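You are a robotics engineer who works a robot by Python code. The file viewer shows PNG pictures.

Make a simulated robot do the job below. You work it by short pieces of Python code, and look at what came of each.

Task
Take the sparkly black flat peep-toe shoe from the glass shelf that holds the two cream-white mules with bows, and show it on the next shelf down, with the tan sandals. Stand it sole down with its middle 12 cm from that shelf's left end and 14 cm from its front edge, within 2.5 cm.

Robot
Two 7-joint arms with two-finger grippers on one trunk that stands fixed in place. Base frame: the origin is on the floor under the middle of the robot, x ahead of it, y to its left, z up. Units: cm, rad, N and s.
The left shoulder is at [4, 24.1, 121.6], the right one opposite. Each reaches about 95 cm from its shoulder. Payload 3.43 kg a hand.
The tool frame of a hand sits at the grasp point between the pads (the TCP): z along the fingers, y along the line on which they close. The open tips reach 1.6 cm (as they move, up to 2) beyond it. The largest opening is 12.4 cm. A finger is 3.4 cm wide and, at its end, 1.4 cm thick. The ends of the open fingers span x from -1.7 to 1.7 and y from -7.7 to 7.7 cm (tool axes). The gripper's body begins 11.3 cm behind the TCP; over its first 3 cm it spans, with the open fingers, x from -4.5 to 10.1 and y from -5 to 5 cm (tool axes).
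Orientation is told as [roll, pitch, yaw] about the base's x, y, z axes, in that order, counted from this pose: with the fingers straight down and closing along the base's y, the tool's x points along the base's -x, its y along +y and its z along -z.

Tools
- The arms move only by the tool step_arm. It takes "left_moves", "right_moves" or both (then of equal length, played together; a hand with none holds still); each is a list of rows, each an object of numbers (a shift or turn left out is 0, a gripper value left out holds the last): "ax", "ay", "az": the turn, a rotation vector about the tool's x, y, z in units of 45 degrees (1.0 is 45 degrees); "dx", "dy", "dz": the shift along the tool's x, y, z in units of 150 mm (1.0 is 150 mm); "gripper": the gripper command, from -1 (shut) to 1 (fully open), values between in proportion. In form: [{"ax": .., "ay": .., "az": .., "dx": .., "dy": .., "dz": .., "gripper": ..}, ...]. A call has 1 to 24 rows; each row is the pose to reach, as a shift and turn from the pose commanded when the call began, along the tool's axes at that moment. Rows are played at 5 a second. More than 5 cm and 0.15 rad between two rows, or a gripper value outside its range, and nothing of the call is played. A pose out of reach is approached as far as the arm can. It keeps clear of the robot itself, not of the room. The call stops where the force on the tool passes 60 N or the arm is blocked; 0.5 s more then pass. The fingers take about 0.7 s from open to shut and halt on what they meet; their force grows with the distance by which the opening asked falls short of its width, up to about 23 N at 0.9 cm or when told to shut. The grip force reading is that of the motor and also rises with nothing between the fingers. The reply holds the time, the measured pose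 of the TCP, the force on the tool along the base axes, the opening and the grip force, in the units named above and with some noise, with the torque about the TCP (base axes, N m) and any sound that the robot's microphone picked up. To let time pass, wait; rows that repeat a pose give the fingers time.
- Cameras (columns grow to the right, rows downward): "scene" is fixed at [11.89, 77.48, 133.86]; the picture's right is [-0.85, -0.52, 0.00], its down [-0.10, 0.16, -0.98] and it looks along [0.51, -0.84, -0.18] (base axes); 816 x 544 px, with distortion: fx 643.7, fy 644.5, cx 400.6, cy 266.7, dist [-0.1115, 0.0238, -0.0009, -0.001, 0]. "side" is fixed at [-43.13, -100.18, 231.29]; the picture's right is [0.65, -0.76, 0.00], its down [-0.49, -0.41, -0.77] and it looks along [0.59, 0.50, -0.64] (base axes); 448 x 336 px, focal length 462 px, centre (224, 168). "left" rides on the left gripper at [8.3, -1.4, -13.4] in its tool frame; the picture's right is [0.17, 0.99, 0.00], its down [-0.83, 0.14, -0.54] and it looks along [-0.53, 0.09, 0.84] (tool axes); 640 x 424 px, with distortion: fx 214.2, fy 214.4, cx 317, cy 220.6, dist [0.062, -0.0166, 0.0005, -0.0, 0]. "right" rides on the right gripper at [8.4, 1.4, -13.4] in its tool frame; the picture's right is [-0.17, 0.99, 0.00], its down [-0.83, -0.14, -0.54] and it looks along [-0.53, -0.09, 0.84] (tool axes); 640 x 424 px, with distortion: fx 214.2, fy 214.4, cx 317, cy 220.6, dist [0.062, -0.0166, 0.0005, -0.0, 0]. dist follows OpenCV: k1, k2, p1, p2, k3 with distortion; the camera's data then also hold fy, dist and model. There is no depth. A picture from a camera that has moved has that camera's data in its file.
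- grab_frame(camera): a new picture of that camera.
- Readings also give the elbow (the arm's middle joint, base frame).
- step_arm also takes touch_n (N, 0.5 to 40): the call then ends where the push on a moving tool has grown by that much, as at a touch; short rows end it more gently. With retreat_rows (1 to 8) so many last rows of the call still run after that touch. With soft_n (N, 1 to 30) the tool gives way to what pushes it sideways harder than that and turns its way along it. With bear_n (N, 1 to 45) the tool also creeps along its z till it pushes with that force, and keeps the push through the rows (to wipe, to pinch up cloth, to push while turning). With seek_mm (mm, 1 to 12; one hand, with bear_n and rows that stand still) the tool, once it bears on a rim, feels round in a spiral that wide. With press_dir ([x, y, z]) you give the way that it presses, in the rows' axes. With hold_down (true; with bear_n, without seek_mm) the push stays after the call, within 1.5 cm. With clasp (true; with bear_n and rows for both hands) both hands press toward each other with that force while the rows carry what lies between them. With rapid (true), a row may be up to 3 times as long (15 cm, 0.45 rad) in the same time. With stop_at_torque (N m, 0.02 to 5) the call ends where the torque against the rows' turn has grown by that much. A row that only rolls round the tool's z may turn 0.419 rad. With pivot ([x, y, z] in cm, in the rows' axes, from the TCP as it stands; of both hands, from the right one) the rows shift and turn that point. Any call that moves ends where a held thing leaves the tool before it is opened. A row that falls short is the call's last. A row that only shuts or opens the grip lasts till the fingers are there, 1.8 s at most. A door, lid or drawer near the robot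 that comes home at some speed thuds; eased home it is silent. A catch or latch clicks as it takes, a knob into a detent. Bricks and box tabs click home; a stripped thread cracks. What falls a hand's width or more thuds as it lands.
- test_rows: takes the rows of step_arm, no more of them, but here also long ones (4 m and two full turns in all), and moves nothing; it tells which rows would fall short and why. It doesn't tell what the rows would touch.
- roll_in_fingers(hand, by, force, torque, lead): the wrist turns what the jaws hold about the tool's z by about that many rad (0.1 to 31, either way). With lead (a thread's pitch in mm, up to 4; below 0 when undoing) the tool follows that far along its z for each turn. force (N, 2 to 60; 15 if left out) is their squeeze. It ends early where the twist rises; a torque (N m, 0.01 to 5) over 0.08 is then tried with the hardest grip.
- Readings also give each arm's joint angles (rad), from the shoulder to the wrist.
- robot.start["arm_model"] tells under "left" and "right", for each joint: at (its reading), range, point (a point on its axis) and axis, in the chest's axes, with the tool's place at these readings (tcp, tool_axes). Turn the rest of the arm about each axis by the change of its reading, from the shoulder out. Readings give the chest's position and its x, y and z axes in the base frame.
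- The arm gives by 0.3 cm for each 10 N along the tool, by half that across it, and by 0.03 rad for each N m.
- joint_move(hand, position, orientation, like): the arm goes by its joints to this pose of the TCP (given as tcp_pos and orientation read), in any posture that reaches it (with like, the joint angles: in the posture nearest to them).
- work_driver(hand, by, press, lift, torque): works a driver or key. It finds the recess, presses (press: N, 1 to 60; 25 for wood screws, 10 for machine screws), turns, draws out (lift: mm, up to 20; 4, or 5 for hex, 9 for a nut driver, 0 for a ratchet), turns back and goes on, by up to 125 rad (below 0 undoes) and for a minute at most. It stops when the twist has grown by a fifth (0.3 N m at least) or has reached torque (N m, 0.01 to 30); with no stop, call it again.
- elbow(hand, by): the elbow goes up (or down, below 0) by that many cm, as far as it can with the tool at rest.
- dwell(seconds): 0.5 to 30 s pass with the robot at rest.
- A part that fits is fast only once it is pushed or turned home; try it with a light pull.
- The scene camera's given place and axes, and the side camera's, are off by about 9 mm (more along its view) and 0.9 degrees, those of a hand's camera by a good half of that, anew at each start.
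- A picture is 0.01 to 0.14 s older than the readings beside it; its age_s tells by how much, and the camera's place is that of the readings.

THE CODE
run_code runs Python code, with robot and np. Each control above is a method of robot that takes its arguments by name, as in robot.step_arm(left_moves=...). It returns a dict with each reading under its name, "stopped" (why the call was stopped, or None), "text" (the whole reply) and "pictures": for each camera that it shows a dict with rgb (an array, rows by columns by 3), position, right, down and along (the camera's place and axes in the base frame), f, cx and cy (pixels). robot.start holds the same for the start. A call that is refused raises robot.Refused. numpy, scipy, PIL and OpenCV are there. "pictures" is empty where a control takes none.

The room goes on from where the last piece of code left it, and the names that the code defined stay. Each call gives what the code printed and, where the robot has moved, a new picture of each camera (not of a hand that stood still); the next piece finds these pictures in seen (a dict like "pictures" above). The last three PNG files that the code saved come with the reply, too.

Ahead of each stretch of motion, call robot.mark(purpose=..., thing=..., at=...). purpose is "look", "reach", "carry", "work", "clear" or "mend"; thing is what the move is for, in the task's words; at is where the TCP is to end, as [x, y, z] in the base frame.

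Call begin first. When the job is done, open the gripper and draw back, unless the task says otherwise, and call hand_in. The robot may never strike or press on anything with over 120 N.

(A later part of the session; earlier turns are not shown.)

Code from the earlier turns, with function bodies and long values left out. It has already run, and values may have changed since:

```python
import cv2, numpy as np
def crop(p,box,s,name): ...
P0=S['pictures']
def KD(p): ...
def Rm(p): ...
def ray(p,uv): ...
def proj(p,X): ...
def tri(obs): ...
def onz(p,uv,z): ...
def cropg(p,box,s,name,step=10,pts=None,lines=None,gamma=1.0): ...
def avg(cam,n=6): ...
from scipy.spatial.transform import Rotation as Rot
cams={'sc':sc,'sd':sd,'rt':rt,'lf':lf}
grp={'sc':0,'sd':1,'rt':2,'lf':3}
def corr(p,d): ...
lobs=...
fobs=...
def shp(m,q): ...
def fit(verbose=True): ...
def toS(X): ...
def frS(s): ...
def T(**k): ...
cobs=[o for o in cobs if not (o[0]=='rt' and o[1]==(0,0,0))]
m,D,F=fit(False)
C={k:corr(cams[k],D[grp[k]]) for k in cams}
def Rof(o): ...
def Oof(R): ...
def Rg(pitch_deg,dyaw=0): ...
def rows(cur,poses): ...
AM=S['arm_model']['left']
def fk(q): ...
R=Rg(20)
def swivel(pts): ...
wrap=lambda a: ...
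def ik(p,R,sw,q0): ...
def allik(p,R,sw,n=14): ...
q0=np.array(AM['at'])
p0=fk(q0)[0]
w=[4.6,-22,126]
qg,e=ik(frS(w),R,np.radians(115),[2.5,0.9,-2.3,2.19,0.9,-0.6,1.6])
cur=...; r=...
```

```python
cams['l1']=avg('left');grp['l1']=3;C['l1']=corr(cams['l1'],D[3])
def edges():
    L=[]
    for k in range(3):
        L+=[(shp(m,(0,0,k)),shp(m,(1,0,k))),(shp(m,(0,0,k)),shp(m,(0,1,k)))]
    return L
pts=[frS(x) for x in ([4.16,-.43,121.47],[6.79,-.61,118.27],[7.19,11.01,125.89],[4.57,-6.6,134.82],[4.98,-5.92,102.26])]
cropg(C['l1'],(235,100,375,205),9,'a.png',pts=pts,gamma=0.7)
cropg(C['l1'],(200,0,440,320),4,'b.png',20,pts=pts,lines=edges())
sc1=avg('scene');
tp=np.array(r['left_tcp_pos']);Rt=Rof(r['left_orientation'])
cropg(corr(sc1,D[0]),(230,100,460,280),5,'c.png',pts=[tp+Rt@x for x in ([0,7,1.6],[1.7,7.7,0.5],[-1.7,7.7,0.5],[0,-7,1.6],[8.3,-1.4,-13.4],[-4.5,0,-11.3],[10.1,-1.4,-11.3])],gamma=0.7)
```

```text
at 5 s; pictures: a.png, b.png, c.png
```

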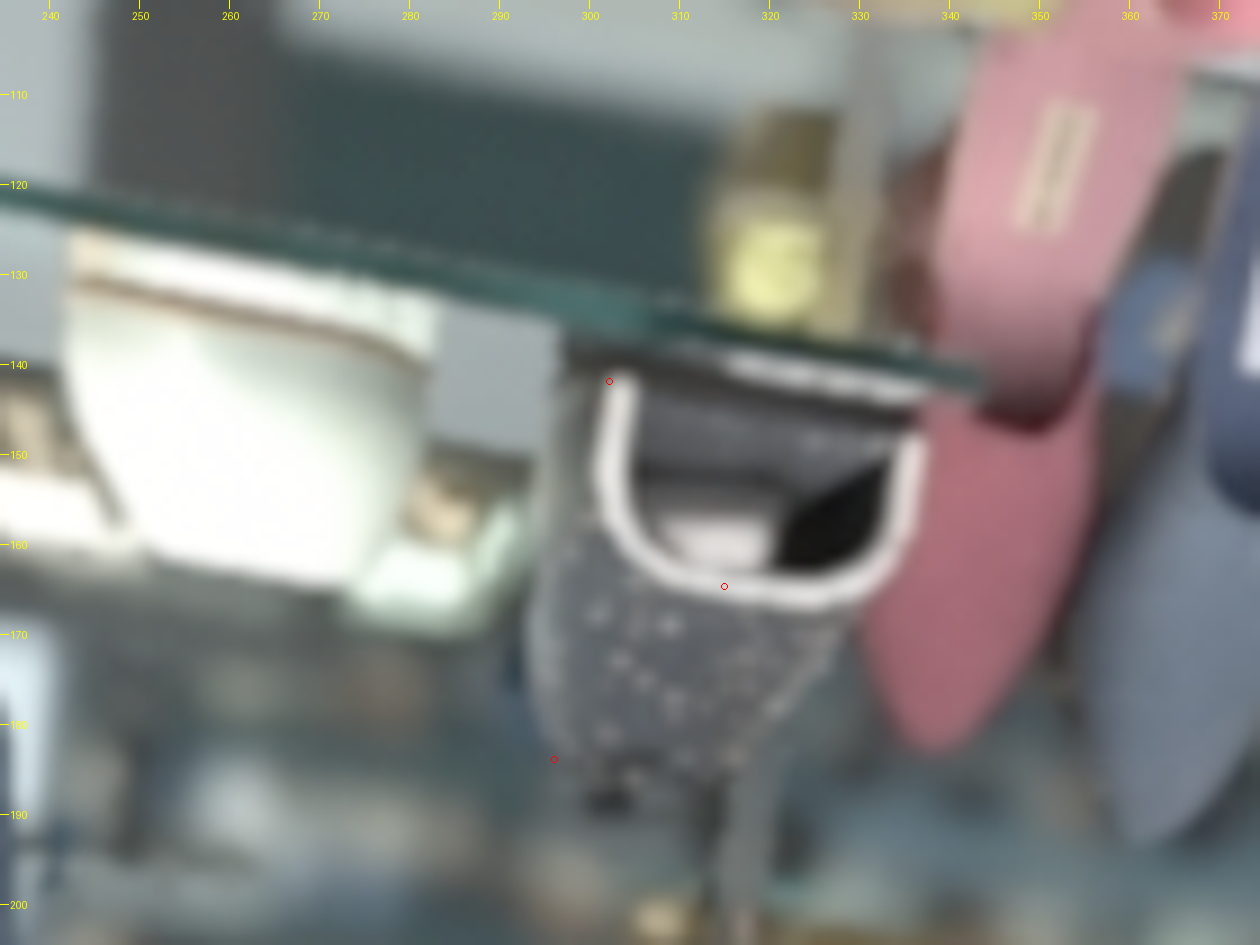

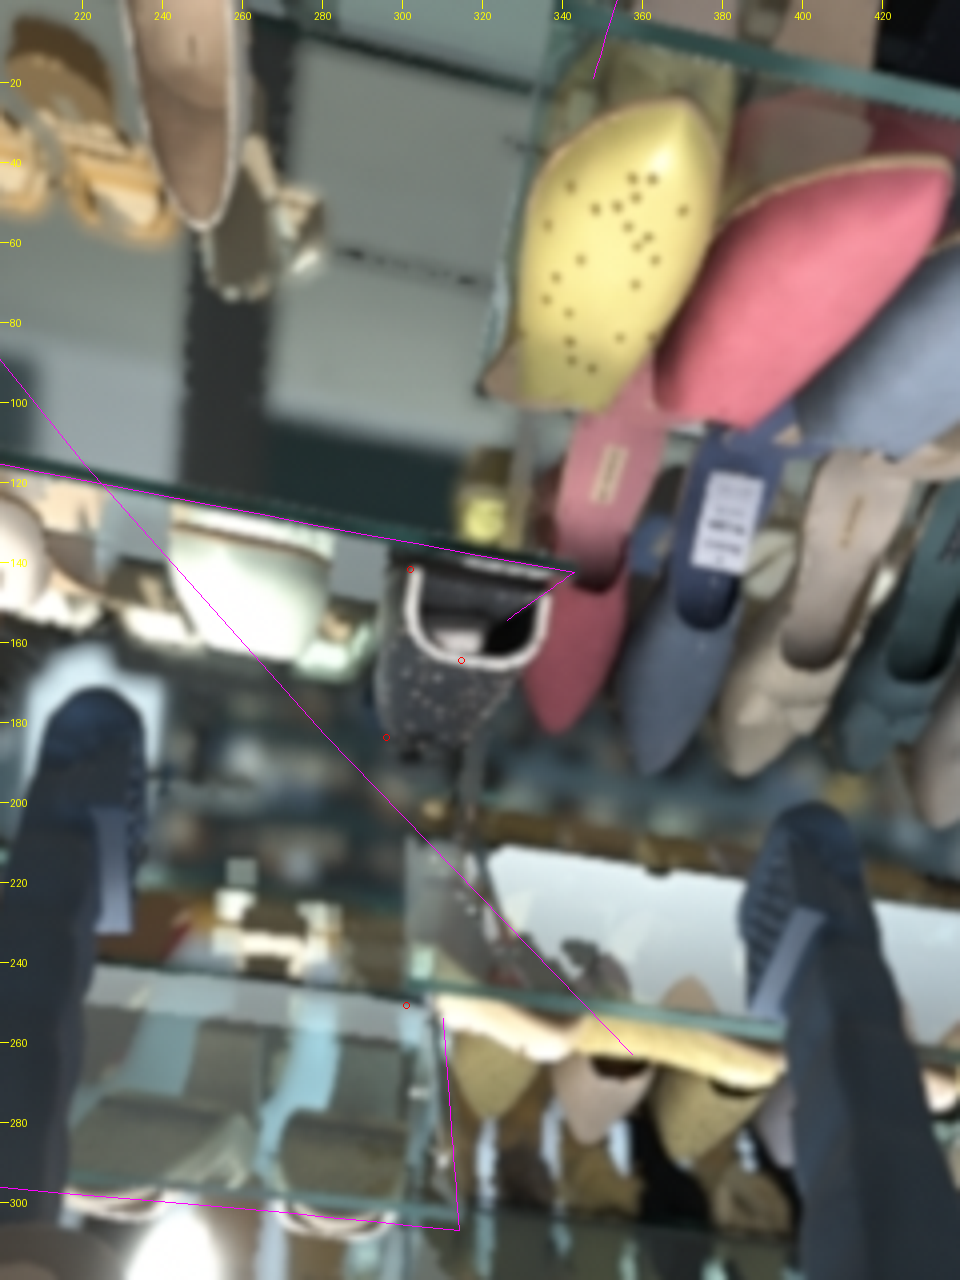

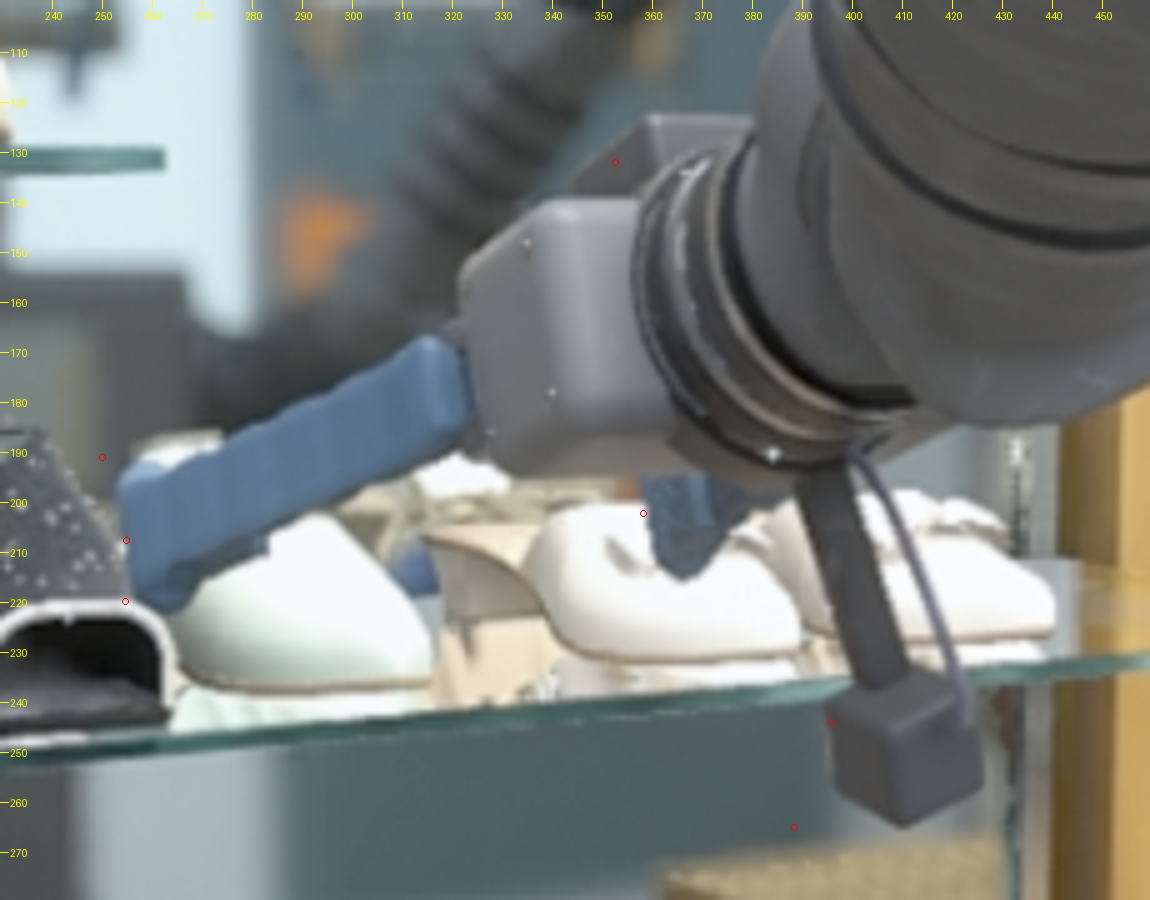

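```python
cobs+=[('l1',(0,0,1),(343.5,143.3)),('l1',(0,0,2),(314,304))]
lobs+=[('l1',(0,0,1),(1,0,1),[(240,124),(280,132)]),('l1',(0,0,2),(1,0,2),[(210,295)])]
fobs+=[{'sc':(262,129),'sd':(203,96),'l1':(301.7,248)},
{'sc':(263,241),'rt':(431.5,315),'sd':(219,129.5),'l1':(303.5,141)},
{'sc':(226.6,244),'l1':(335.5,147.5)},
{'sc':(245,220.7),'rt':(446,328.5),'sd':(216.5,120),'l1':(316,164.5)}]
m,D,F=fit(); C={k:corr(cams[k],D[grp[k]]) for k in cams}
for X in F: print(toS(X))
print('toe tip',T(rt=(445,313),sd=(211.7,125.5),lf=(256,338)))
print('heel back',T(rt=(402,363.5),sd=(263,113)))
print('vamp top right',T(sc=(237,185.5),rt=(422,368),sd=(244.5,108.5)))
print('vamp top left',T(sc=(214,186.5),l1=(315,189)))
print('insole front', [toS(onz(C['rt'],uv,m[6]+1.2)) for uv in [(436,313.3),(441,313),(447,313.3),(450,319)]])
print('heel outline rt', [toS(onz(C['rt'],uv,m[6]+3)) for uv in [(402,352),(397.5,358),(399,362.5),(404,364.5),(409,364.3),(413,362)]])
print('heel outline sd', [toS(onz(C['sd'],uv,m[6]+3)) for uv in [(250,110.5),(257,109.5),(262,111),(263.5,113.5),(261,117),(254,119)]])
```

```text
[ 82.995  12.261  -0.418  63.123  27.93   84.323 117.213 148.813] [0.27 0.32 0.   0.32 0.23 0.45 0.32 0.3 ]
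[[ 0.455  1.    -0.009  0.004  0.     0.011]
 [-0.321 -0.162 -0.018 -0.002 -0.005 -0.004]
 [-0.277  0.212  0.882  0.     0.    -0.003]
 [ 0.125  0.307 -0.96   0.002 -0.005  0.003]]
[[ 62.9 -46.8  83.5]
 [ 79.8 -54.4  83.8]
 [ 87.5   9.   83.6]
 [ 81.2 -38.8  87. ]
 [ 85.6 -29.7  86.8]
 [ 84.1 -32.4 120.8]
 [ 88.1 -22.9 121. ]
 [ 93.6  -9.8 120.9]
 [ 75.4  10.3 102.3]
 [ 75.2  10.6 134.8]
 [ 79.8   6.2 118.2]
 [ 82.4  11.2 118.1]
 [ 81.1   8.6 121.4]]
[ 0.1  1.   0.1  0.3 -0.2 -0.6 -0.5 -0.3  0.1 -1.   0.   1.4  0.3  0.5  0.1 -0.3  0.4  0.7 -0.6 -0.1  0.1  0.5 -0.9 -0.5 -0.2  0.4 -0.9 -0.3  0.4  0.2 -0.4
  0.6  0.1 -0.2 -0.3 -0.2  0.9  0.7  0.8  0.4  0.7  0.8  0.3  1.4  1.1 -0.3 -0.6 -0.6  0.4 -0.4  0.8  0.1  0.6  0.4  0.5 -0.4  0.3 -0.2  0.9  0.3 -0.2 -0.8
 -0.2 -0.1  0.3 -0.1 -0.6 -0.5 -0.2 -0.8  0.5 -0.8  0.6  0.4  0.2 -0.3 -0.2 -0.3 -0.7 -0.9  0.4  0.1 -0.1 -0.4 -0.5 -0.4  0.1  0.3 -0.2 -0.2 -0.7 -0.7  0.2
  0.8 -0.  -0.3 -0.1 -0.1 -0.1 -0.1 -0.1 -0.3 -0.1  0.   0.2  0.6  0.   0.2 -0.2  0.4 -0.2 -0.6  0.  -0.  -0.2  0.9 -0.   0.  -0.   0.   0.   0.1  0.6  0.2
  0.4 -0.2 -0.3 -0.3  0.9  2.  -0.   0.4  0.   1.1 -0.6 -0.3 -0.  -0.2 -0.5 -0.4 -0.9  0.7  1.8  0.1  0.  -0.6  0.4  1.  -2.   0.3 -0.9  0.5]
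[62.17  5.64 83.52]
[62.21 24.14 83.75]
[ 1.13  5.43 83.57]
[47.41 19.11 86.96]
[37.25 19.39 86.77]
[ 40.37  19.14 120.84]
[ 30.04  18.95 120.96]
[ 15.86  18.7  120.89]
[  4.9   -6.15 102.27]
[  4.67  -6.43 134.81]
[  6.82  -0.5  118.17]
[  1.23  -0.12 118.14]
[  4.16  -0.27 121.43]
toe tip (array([  4.94,  -3.11, 119.23]), array([ 78.15,   9.01, 119.23]), [array([0.2, 0.7]), array([-0.1,  1.2]), array([0.3, 1.6])])
heel back (array([  5.79,  21.5 , 120.02]), array([100.29,  -1.76, 120.02]), [array([-0.8, -1. ]), array([-0.2, -0.7])])
vamp top right (array([  7.24,  11.17, 125.89]), array([ 90.26,   1.11, 125.89]), [array([-0.2,  0.3]), array([-1. , -0.3]), array([-0.4, -0.4])])
vamp top left (array([  2.89,   9.54, 126.2 ]), array([ 90.54,   5.74, 126.2 ]), [array([ 0.4, -1.1]), array([ 0.5, -0.8])])
insole front [array([  6.25,  -1.64, 118.41]), array([  5.09,  -2.1 , 118.41]), array([  3.56,  -2.41, 118.41]), array([  1.47,  -0.42, 118.41])]
heel outline rt [array([  8.46,  15.43, 120.21]), array([  8.26,  18.96, 120.21]), array([  6.69,  21.3 , 120.21]), array([  4.68,  22.  , 120.21]), array([  3.26,  21.45, 120.21]), array([  2.73,  19.81, 120.21])]
heel outline sd [array([  2.24,  16.96, 120.21]), array([  2.88,  20.15, 120.21]), array([  4.93,  21.56, 120.21]), array([  6.98,  21.15, 120.21]), array([  8.94,  18.77, 120.21]), array([  8.97,  15.28, 120.21])]
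at 5 s; pictures: none, as the robot has not moved
```

```python
from scipy.spatial.transform import Slerp
from scipy.interpolate import PchipInterpolator
G=lambda gap: gap/12.4*2-1
def path(way,n,g0=None,g1=None,gspan=(0,1)):
    ps=np.array([cur[0]]+[w[0] for w in way]);Rs=Rot.from_matrix([cur[1]]+[w[1] for w in way])
    s=np.r_[0,np.cumsum(np.linalg.norm(np.diff(ps,axis=0),axis=1)+1e-6)];s/=s[-1]
    f=PchipInterpolator(s,ps);sl=Slerp(s,Rs);out=[]
    for i in range(1,n+1):
        x=i/n;u=min(1,0.4*x+0.6*(3*x*x-2*x**3))
        g=None if g1 is None else g0+(g1-g0)*np.clip((x-gspan[0])/(gspan[1]-gspan[0]),0,1)
        out.append((f(u),sl(u).as_matrix(),g))
    return out
def go(poses,**k):
    global cur,r
    r=robot.step_arm(left_moves=rows(cur,poses),**k)
    if r['stopped']: cur=(np.array(r['left_tcp_pos']),Rof(r['left_orientation']))
    else: cur=(poses[-1][0],poses[-1][1])
    print('\n'.join(l for l in r['text'].split('\n') if not l.startswith(('right_','chest'))));print('stopped',r['stopped'],'shelf coords',toS(r['left_tcp_pos']))
RG=Rg(20,-5);RP=Rg(20,0)
axs=lambda t:4.03+0.09*(t+0.3)
way=[([axs(-6),-6,121.5],RG),([axs(5.3),5.3,120.3],RG),([axs(5.3),5.3,121.8],RG),([7,-12,122],RP),([12,-24,121],RP),([13,-24,105],RP),([13,-22,91],RP),([12,0,89],RP),([12,9.5,89],RP),([12,9.5,87.2],RP),([12,10.2,87.2],RP)]
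print(robot.test_rows(left_moves=rows(cur,[(frS(w),Rr) for w,Rr in way]))['text'])
```

```text
every row is in reach
at 5 s; pictures: scene, side
```

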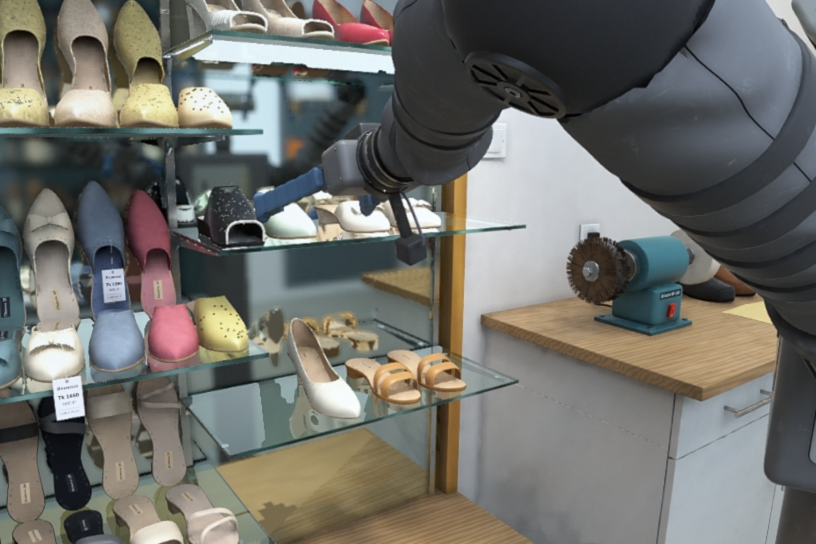

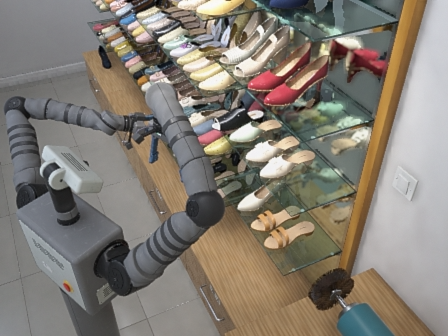

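```python
robot.mark(purpose='reach',thing='sparkly black flat peep-toe shoe',at=frS([axs(5.3),5.3,120.3]).round(1).tolist())
go(path([(frS([axs(-4),-4,121.5]),RG)],9,1.0,G(9.6),(0,0.6)))
cams['l2']=avg('left');grp['l2']=3;C['l2']=corr(cams['l2'],D[3])
cropg(C['l2'],(140,60,460,300),4,'a.png',20,pts=list(F[-4:])+[shp(m,(0,0,1))],gamma=0.7)
```

```text
clock: 7.5
left_tcp_pos: [77.71, 10.43, 121.58]
left_orientation: [-0.001, -1.219, -0.503]
left_wrist_force: [-0.8, 0.6, 0.1]
left_torque: [-0.02, 0.01, 0.01]
left_finger_gap: 9.51
left_grasp_force: 0.1
left_joint angles: [2.133, 0.574, -2.203, 1.55, 0.96, -0.305, 1.33]
left_elbow: [32.1, 41.95, 137.1]
left joints allow a turn about the tool's z of: [5.585, -2.094]
stopped None shelf coords [  3.82  -4.09 121.58]
at 7 s; pictures: scene, left, side, a.png
```

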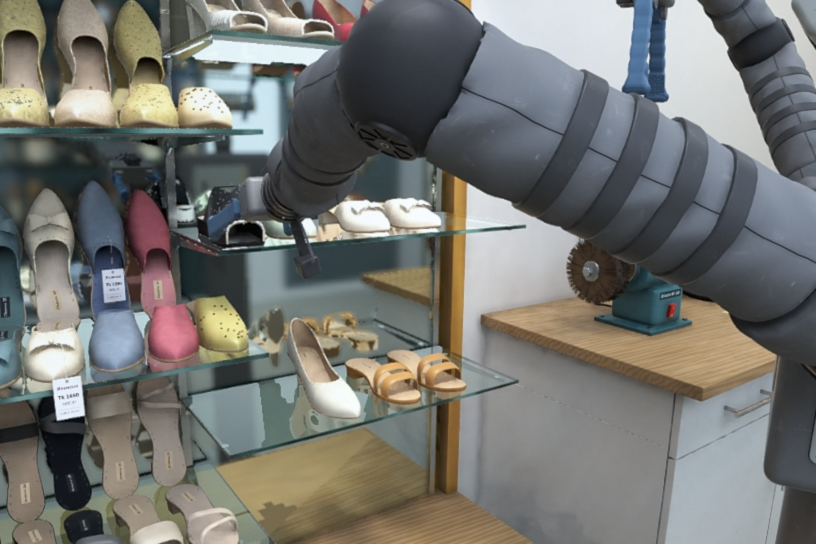

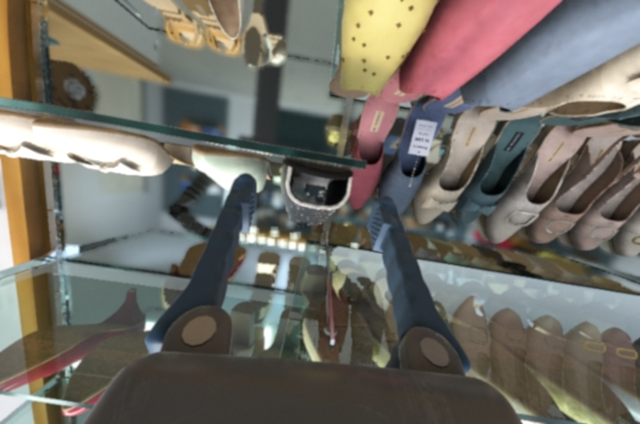

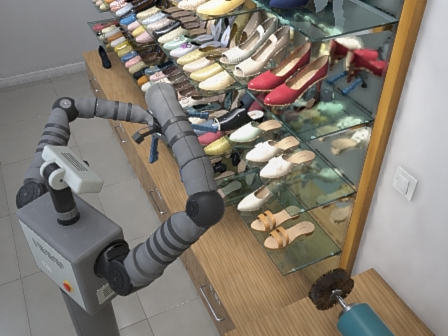

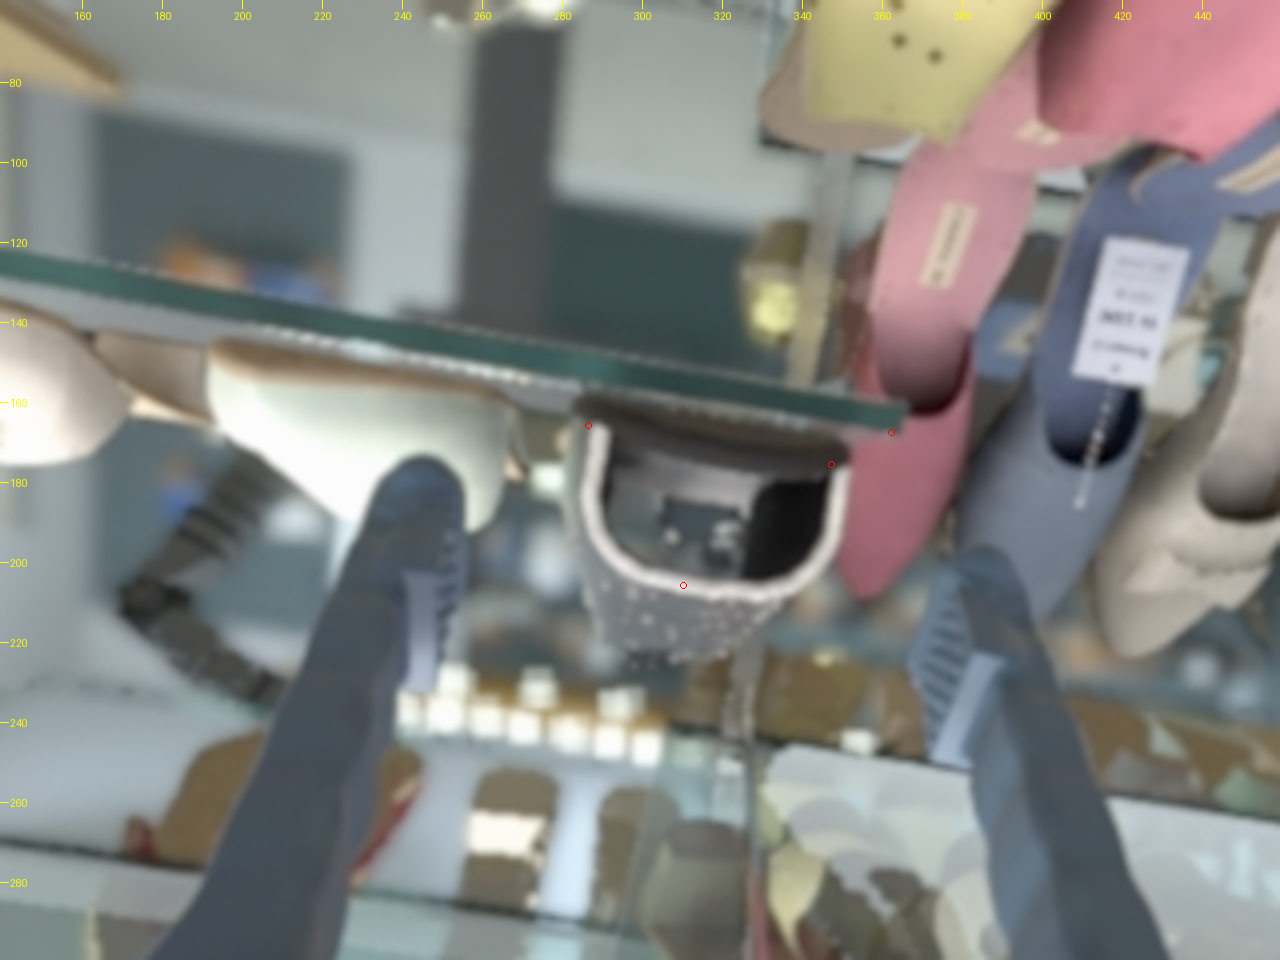

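```python
cobs+=[('l2',(0,0,1),(365,167.5))]
lobs+=[('l2',(0,0,1),(1,0,1),[(140,129),(240,146)])]
fobs[-3]['l2']=(289.5,165.5);fobs[-2]['l2']=(349.5,176);fobs[-1]['l2']=(312,206)
m,D,F=fit(False);print(m.round(3),D[3].round(3)); C={k:corr(cams[k],D[grp[k]]) for k in cams}
for X in F[-4:]: print(toS(X))
tp=np.array(r['left_tcp_pos']);Rt=Rof(r['left_orientation'])
def ontool(p,uv,z):
    o,d=ray(p,uv);o=Rt.T@(o-tp);d=Rt.T@d;return (o+d*(z-o[2])/d[2]).round(2)
for p in (cams['l2'],C['l2']):
    print([ontool(p,uv,0.8) for uv in [(245,173),(385,196)]],[ontool(p,uv,-2) for uv in [(249,231),(371,250)]])
print([ (Rt.T@(X-tp)).round(2) for X in F[-3:]])
```

```text
[ 82.967  12.525  -0.418  63.182  27.967  84.016 116.997 148.627] [ 0.046  0.173 -1.18   0.002 -0.011  0.002]
[  4.77  -6.32 134.66]
[  6.84  -0.4  117.92]
[  1.24  -0.12 117.94]
[  4.22  -0.22 121.24]
[array([ 2.42, -5.16,  0.8 ]), array([2.34, 4.76, 0.8 ])] [array([-0.26, -4.19, -2.  ]), array([-0.51,  3.98, -2.  ])]
[array([ 2.43, -5.31,  0.8 ]), array([2.39, 5.4 , 0.8 ])] [array([-0.61, -4.33, -2.  ]), array([-0.88,  4.66, -2.  ])]
[array([ 2.13, -2.47,  4.8 ]), array([2.18, 3.13, 4.62]), array([-0.97,  0.15,  3.62])]
at 7 s; pictures: none, as the robot has not moved
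```

```python
pg=frS([axs(5.4),5.4,120.15])
ps=path([(pg,RG)],7)
ps+=[(pg,RG,G(8.0)),(pg,RG,G(6.5)),(pg,RG,G(5)),(pg,RG,-1)]
go(ps)
cams['l3']=avg('left');grp['l3']=3;C['l3']=corr(cams['l3'],D[3])
cropg(C['l3'],(140,100,460,340),4,'a.png',20,pts=list(F[-3:]),gamma=0.7)
rG=r
```

```text
clock: 10.7
left_tcp_pos: [85.91, 6.2, 120.17]
left_orientation: [0.0, -1.219, -0.506]
left_wrist_force: [-0.4, -0.8, 0.2]
left_mean force: [-0.38, -0.75, 0.1]
left_torque: [0.06, -0.02, -0.06]
left_finger_gap: 7.47
left_grasp_force: 22.6
left_joint angles: [2.122, 0.19, -2.559, 1.112, 1.19, 0.07, 1.26]
left_elbow: [36.24, 29.65, 138.3]
left joints allow a turn about the tool's z of: [6.283, -3.491]
stopped None shelf coords [  4.58   5.26 120.17]
at 11 s; pictures: scene, left, side, a.png
```

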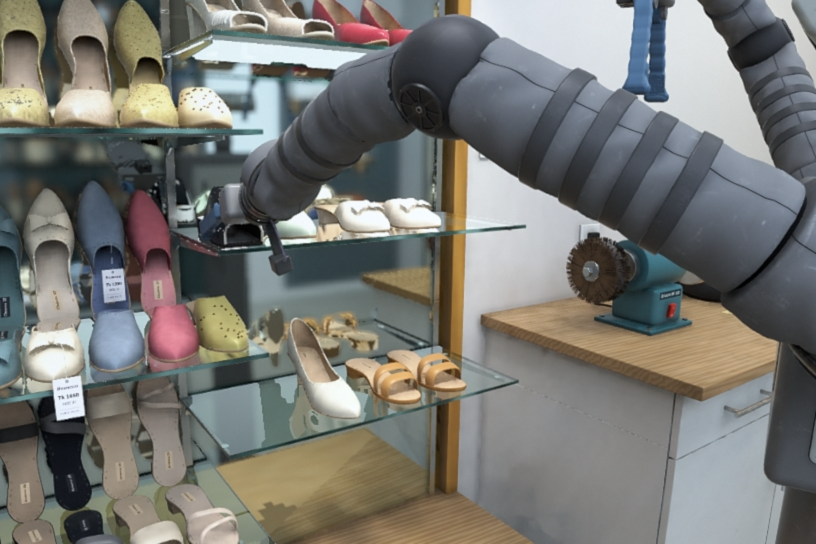

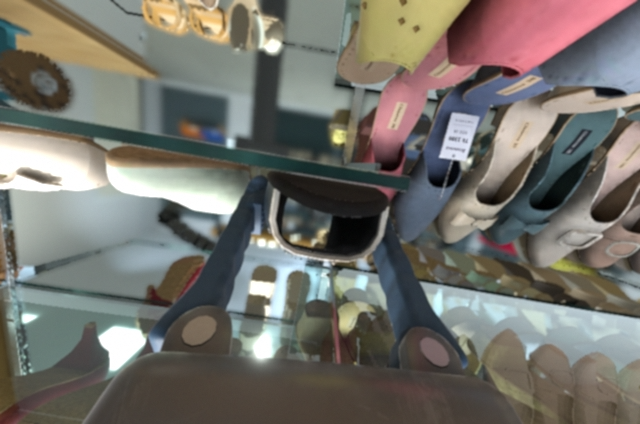

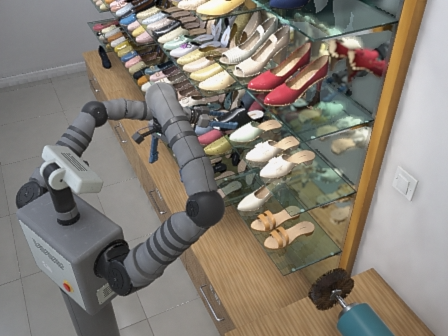

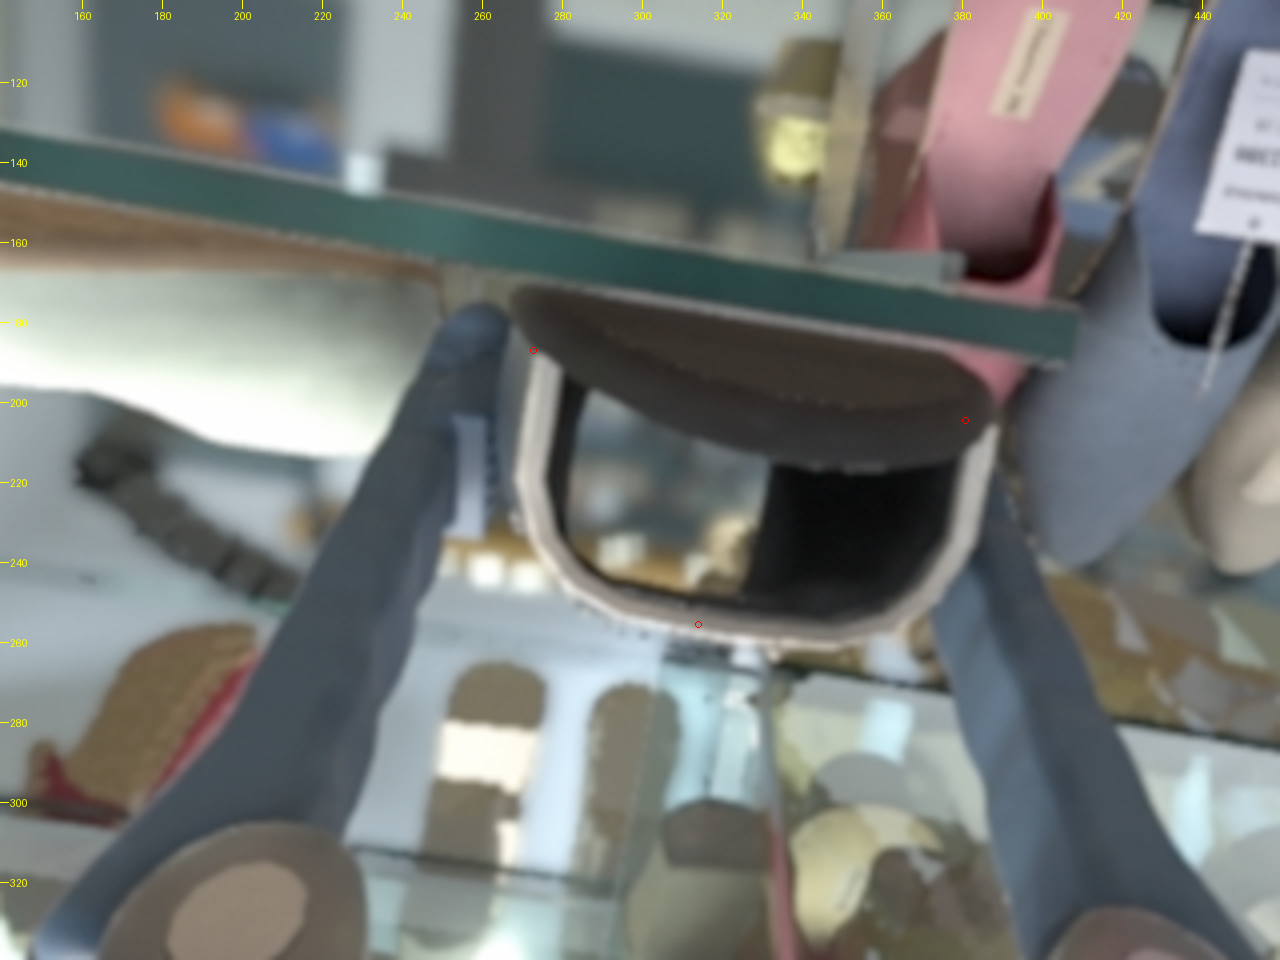

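```python
robot.mark(purpose='carry',thing='sparkly black flat peep-toe shoe',at=frS([12,9.5,87.2]).round(1).tolist())
go(path([(frS([axs(5.2),5.2,121.4]),RG),(frS([axs(2.5)+0.1,2.5,122.3]),RG)],5))
cams['l4']=avg('left');grp['l4']=3;C['l4']=corr(cams['l4'],D[3])
cropg(C['l4'],(140,100,460,340),4,'a.png',20,gamma=0.7)
cropg(avg('right'),(330,280,480,400),8,'b.png',gamma=0.7)
cropg(avg('scene'),(160,160,300,270),8,'c.png',gamma=0.7)
```

```text
clock: 12.2
left_tcp_pos: [83.51, 7.62, 122.33]
left_orientation: [0.0, -1.217, -0.508]
left_wrist_force: [0.1, 0.6, -1.8]
left_torque: [0.02, -0.02, -0.03]
left_finger_gap: 7.42
left_grasp_force: 22.3
left_joint angles: [2.182, 0.295, -2.475, 1.251, 1.079, -0.019, 1.332]
left_elbow: [34.43, 33.02, 139.77]
left joints allow a turn about the tool's z of: [6.283, -2.269]
stopped None shelf coords [  4.26   2.49 122.33]
at 12 s; pictures: scene, left, side, a.png, b.png, c.png
```

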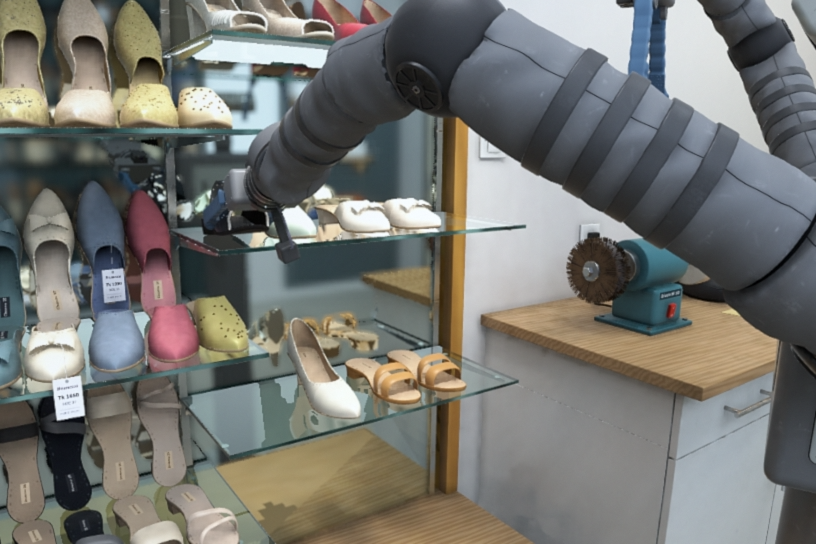

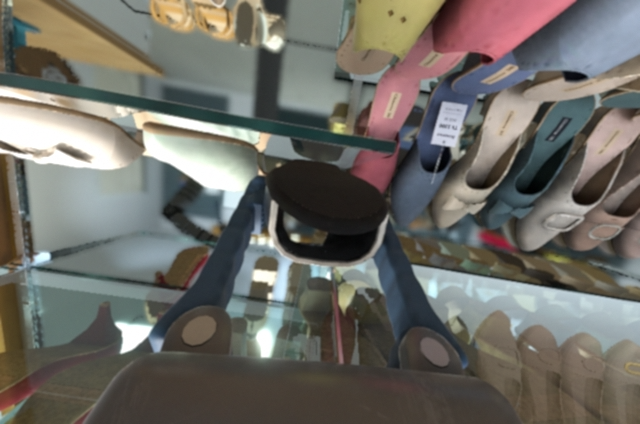

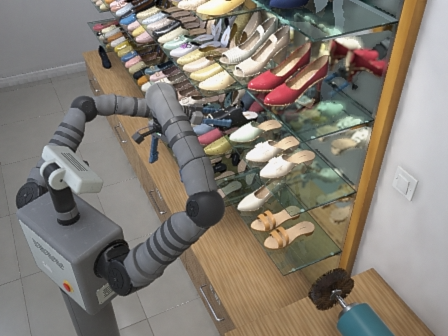

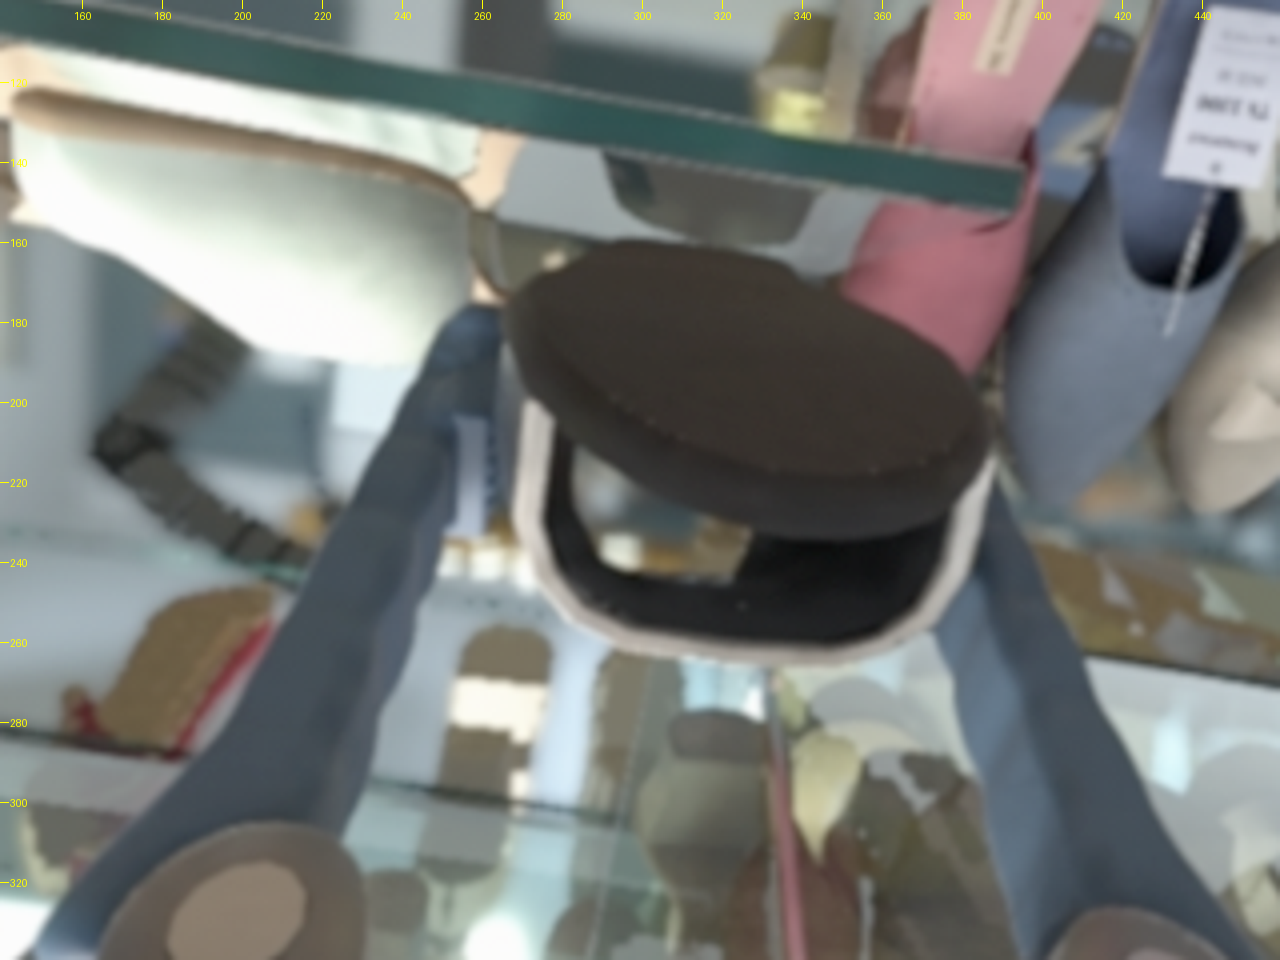

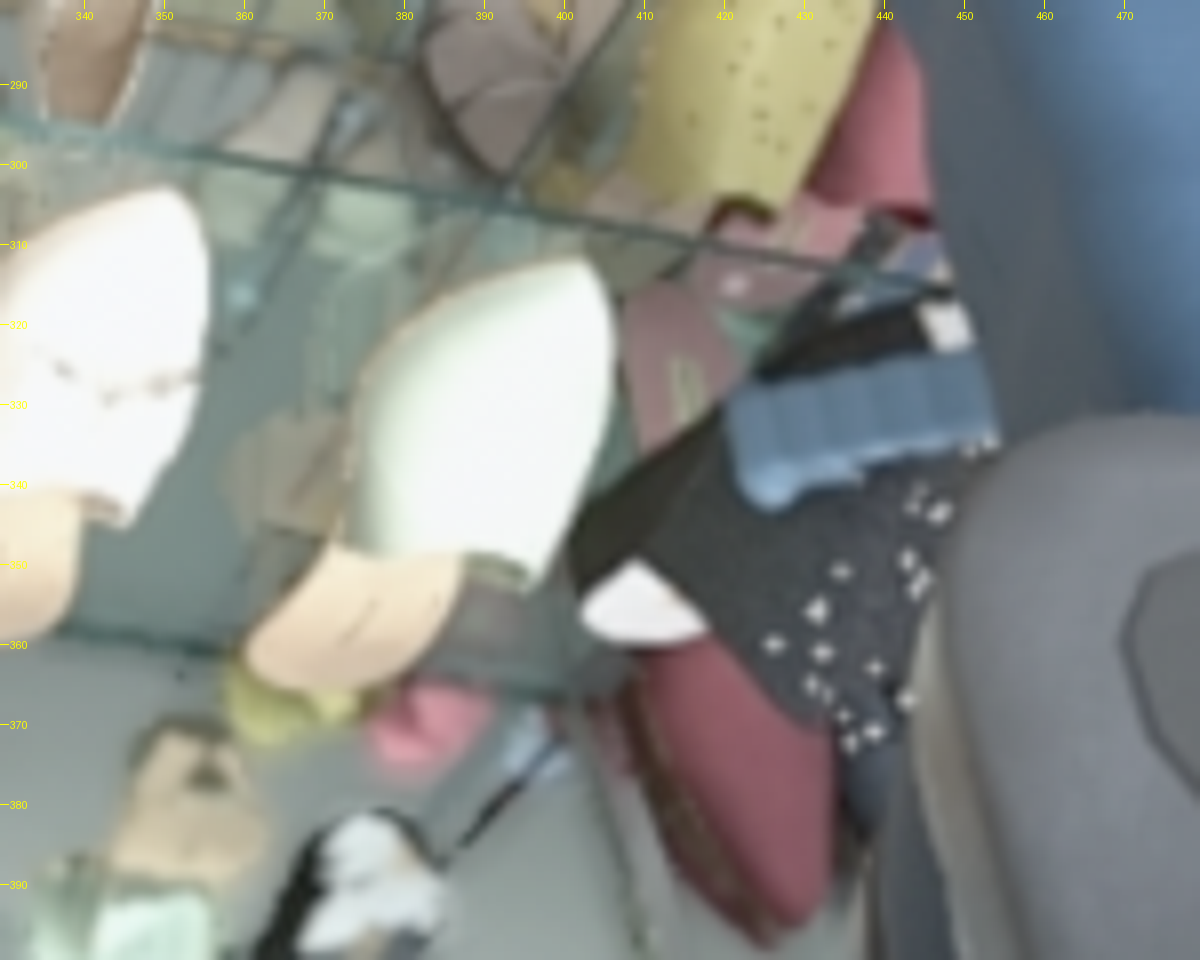

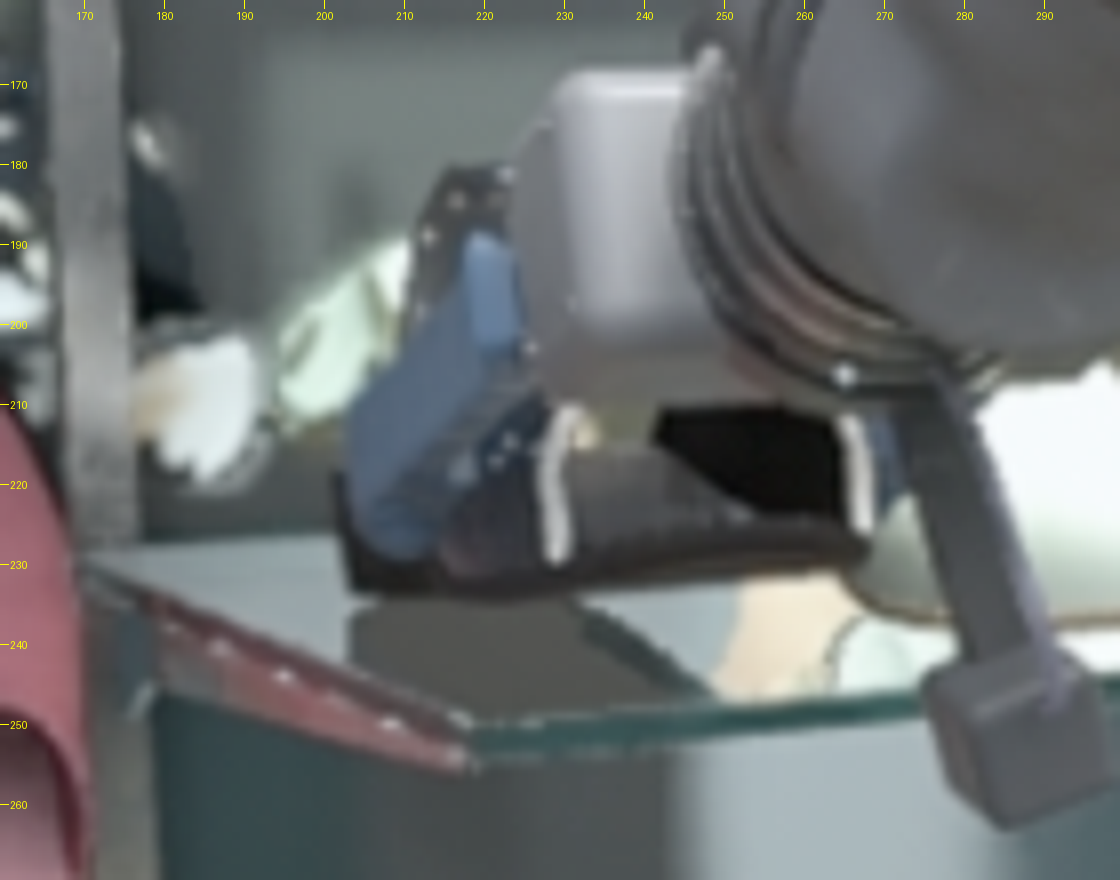

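```python
def ft(n=40):
    a=[]
    for i in range(n):
        x=robot.grab_frame(camera='side');a.append(np.r_[x['left_wrist_force'],x['left_torque']])
    a=np.array(a);print('mean',a.mean(0).round(3),'se',(a.std(0)/n**.5).round(3),'clock',x['clock']);return a.mean(0)
try:
    f1=ft();print('pitch torque',f1[3:]@RG[:,1])
except Exception as ex: print(repr(ex), robot.grab_frame(camera='side').keys())
cropg(avg('side'),(185,85,295,160),11,'c.png',gamma=0.6)
cropg(P0['scene'],(190,175,275,255),12,'a.png',gamma=0.5)
```

```text
KeyError('left_wrist_force') dict_keys(['stopped', 'text', 'taken', 'pictures'])
at 12 s; pictures: c.png, a.png
```

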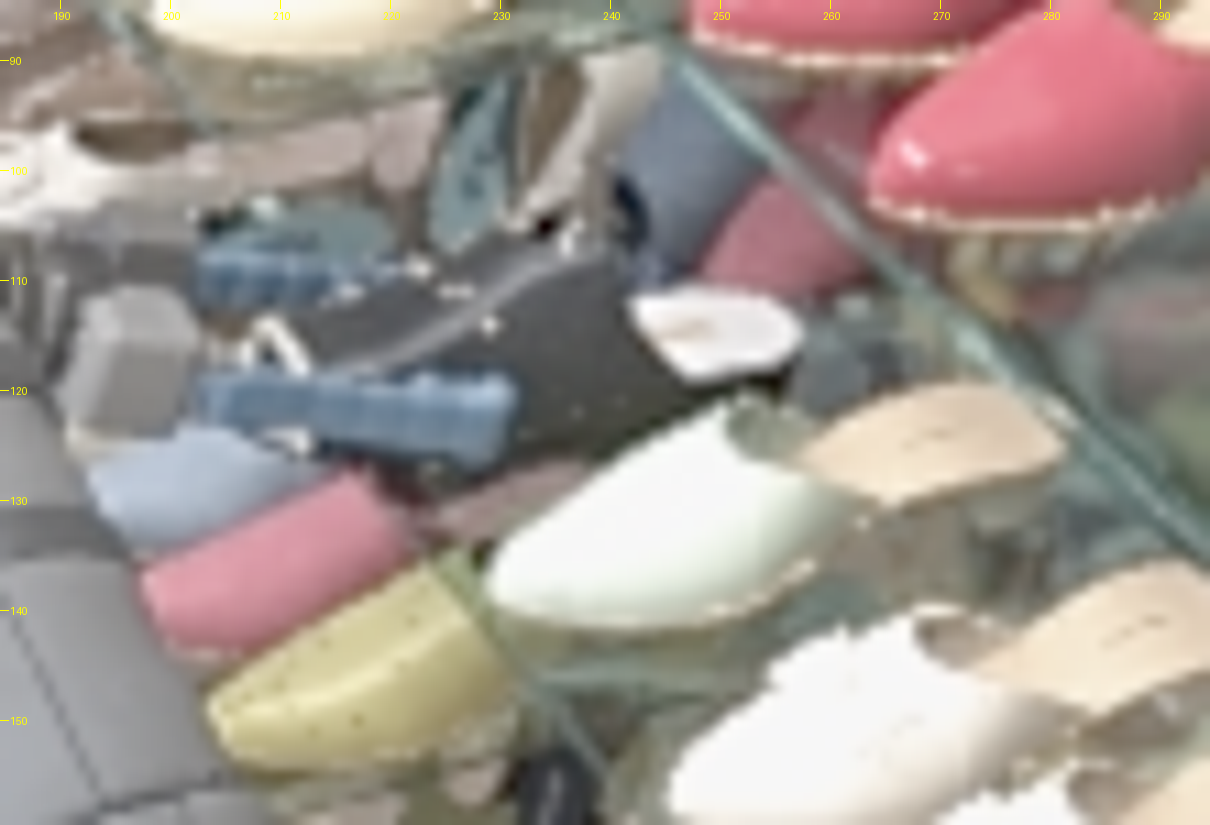

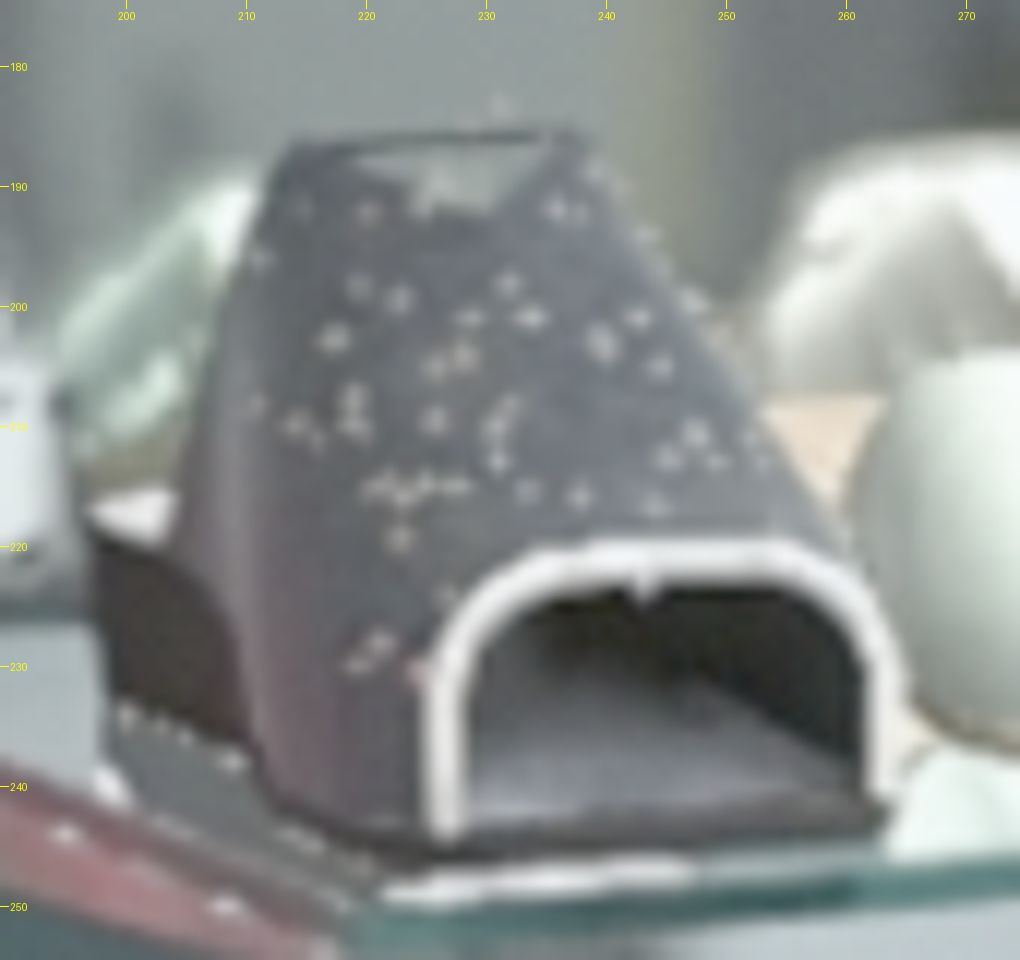

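```python
x=robot.dwell(seconds=1.5);print(x['text'])
cropg(avg('left'),(140,100,460,340),4,'a.png',20,gamma=0.5)
```

```text
clock: 13.7
left_tcp_pos: [83.51, 7.64, 122.33]
left_orientation: [-0.002, -1.219, -0.506]
left_wrist_force: [-0.3, 0.2, -1.0]
left_mean force: [-0.09, -0.36, -1.24]
left_torque: [-0.05, -0.04, -0.03]
left_finger_gap: 7.42
left_grasp_force: 21.6
left_joint angles: [2.182, 0.297, -2.475, 1.251, 1.079, -0.017, 1.332]
left_elbow: [34.71, 32.92, 139.96]
right_tcp_pos: [29.89, -16.26, 141.39]
right_orientation: [-0.001, 0.0, -0.002]
right_wrist_force: [0.3, -0.4, -0.8]
right_mean force: [-0.05, -0.14, 0.06]
right_torque: [0.02, -0.01, -0.02]
right_finger_gap: 12.39
right_grasp_force: 0.0
right_joint angles: [2.724, 0.62, -1.728, 1.656, -2.625, -2.609, 2.255]
right_elbow: [17.08, -43.0, 150.46]
chest position: [-0.04, 0.0, 121.59]
chest axes: [[1.0, 0.0, 0.0], [0.0, 1.0, 0.0], [0.0, 0.0, 1.0]]
at 14 s; pictures: scene, side, a.png
```

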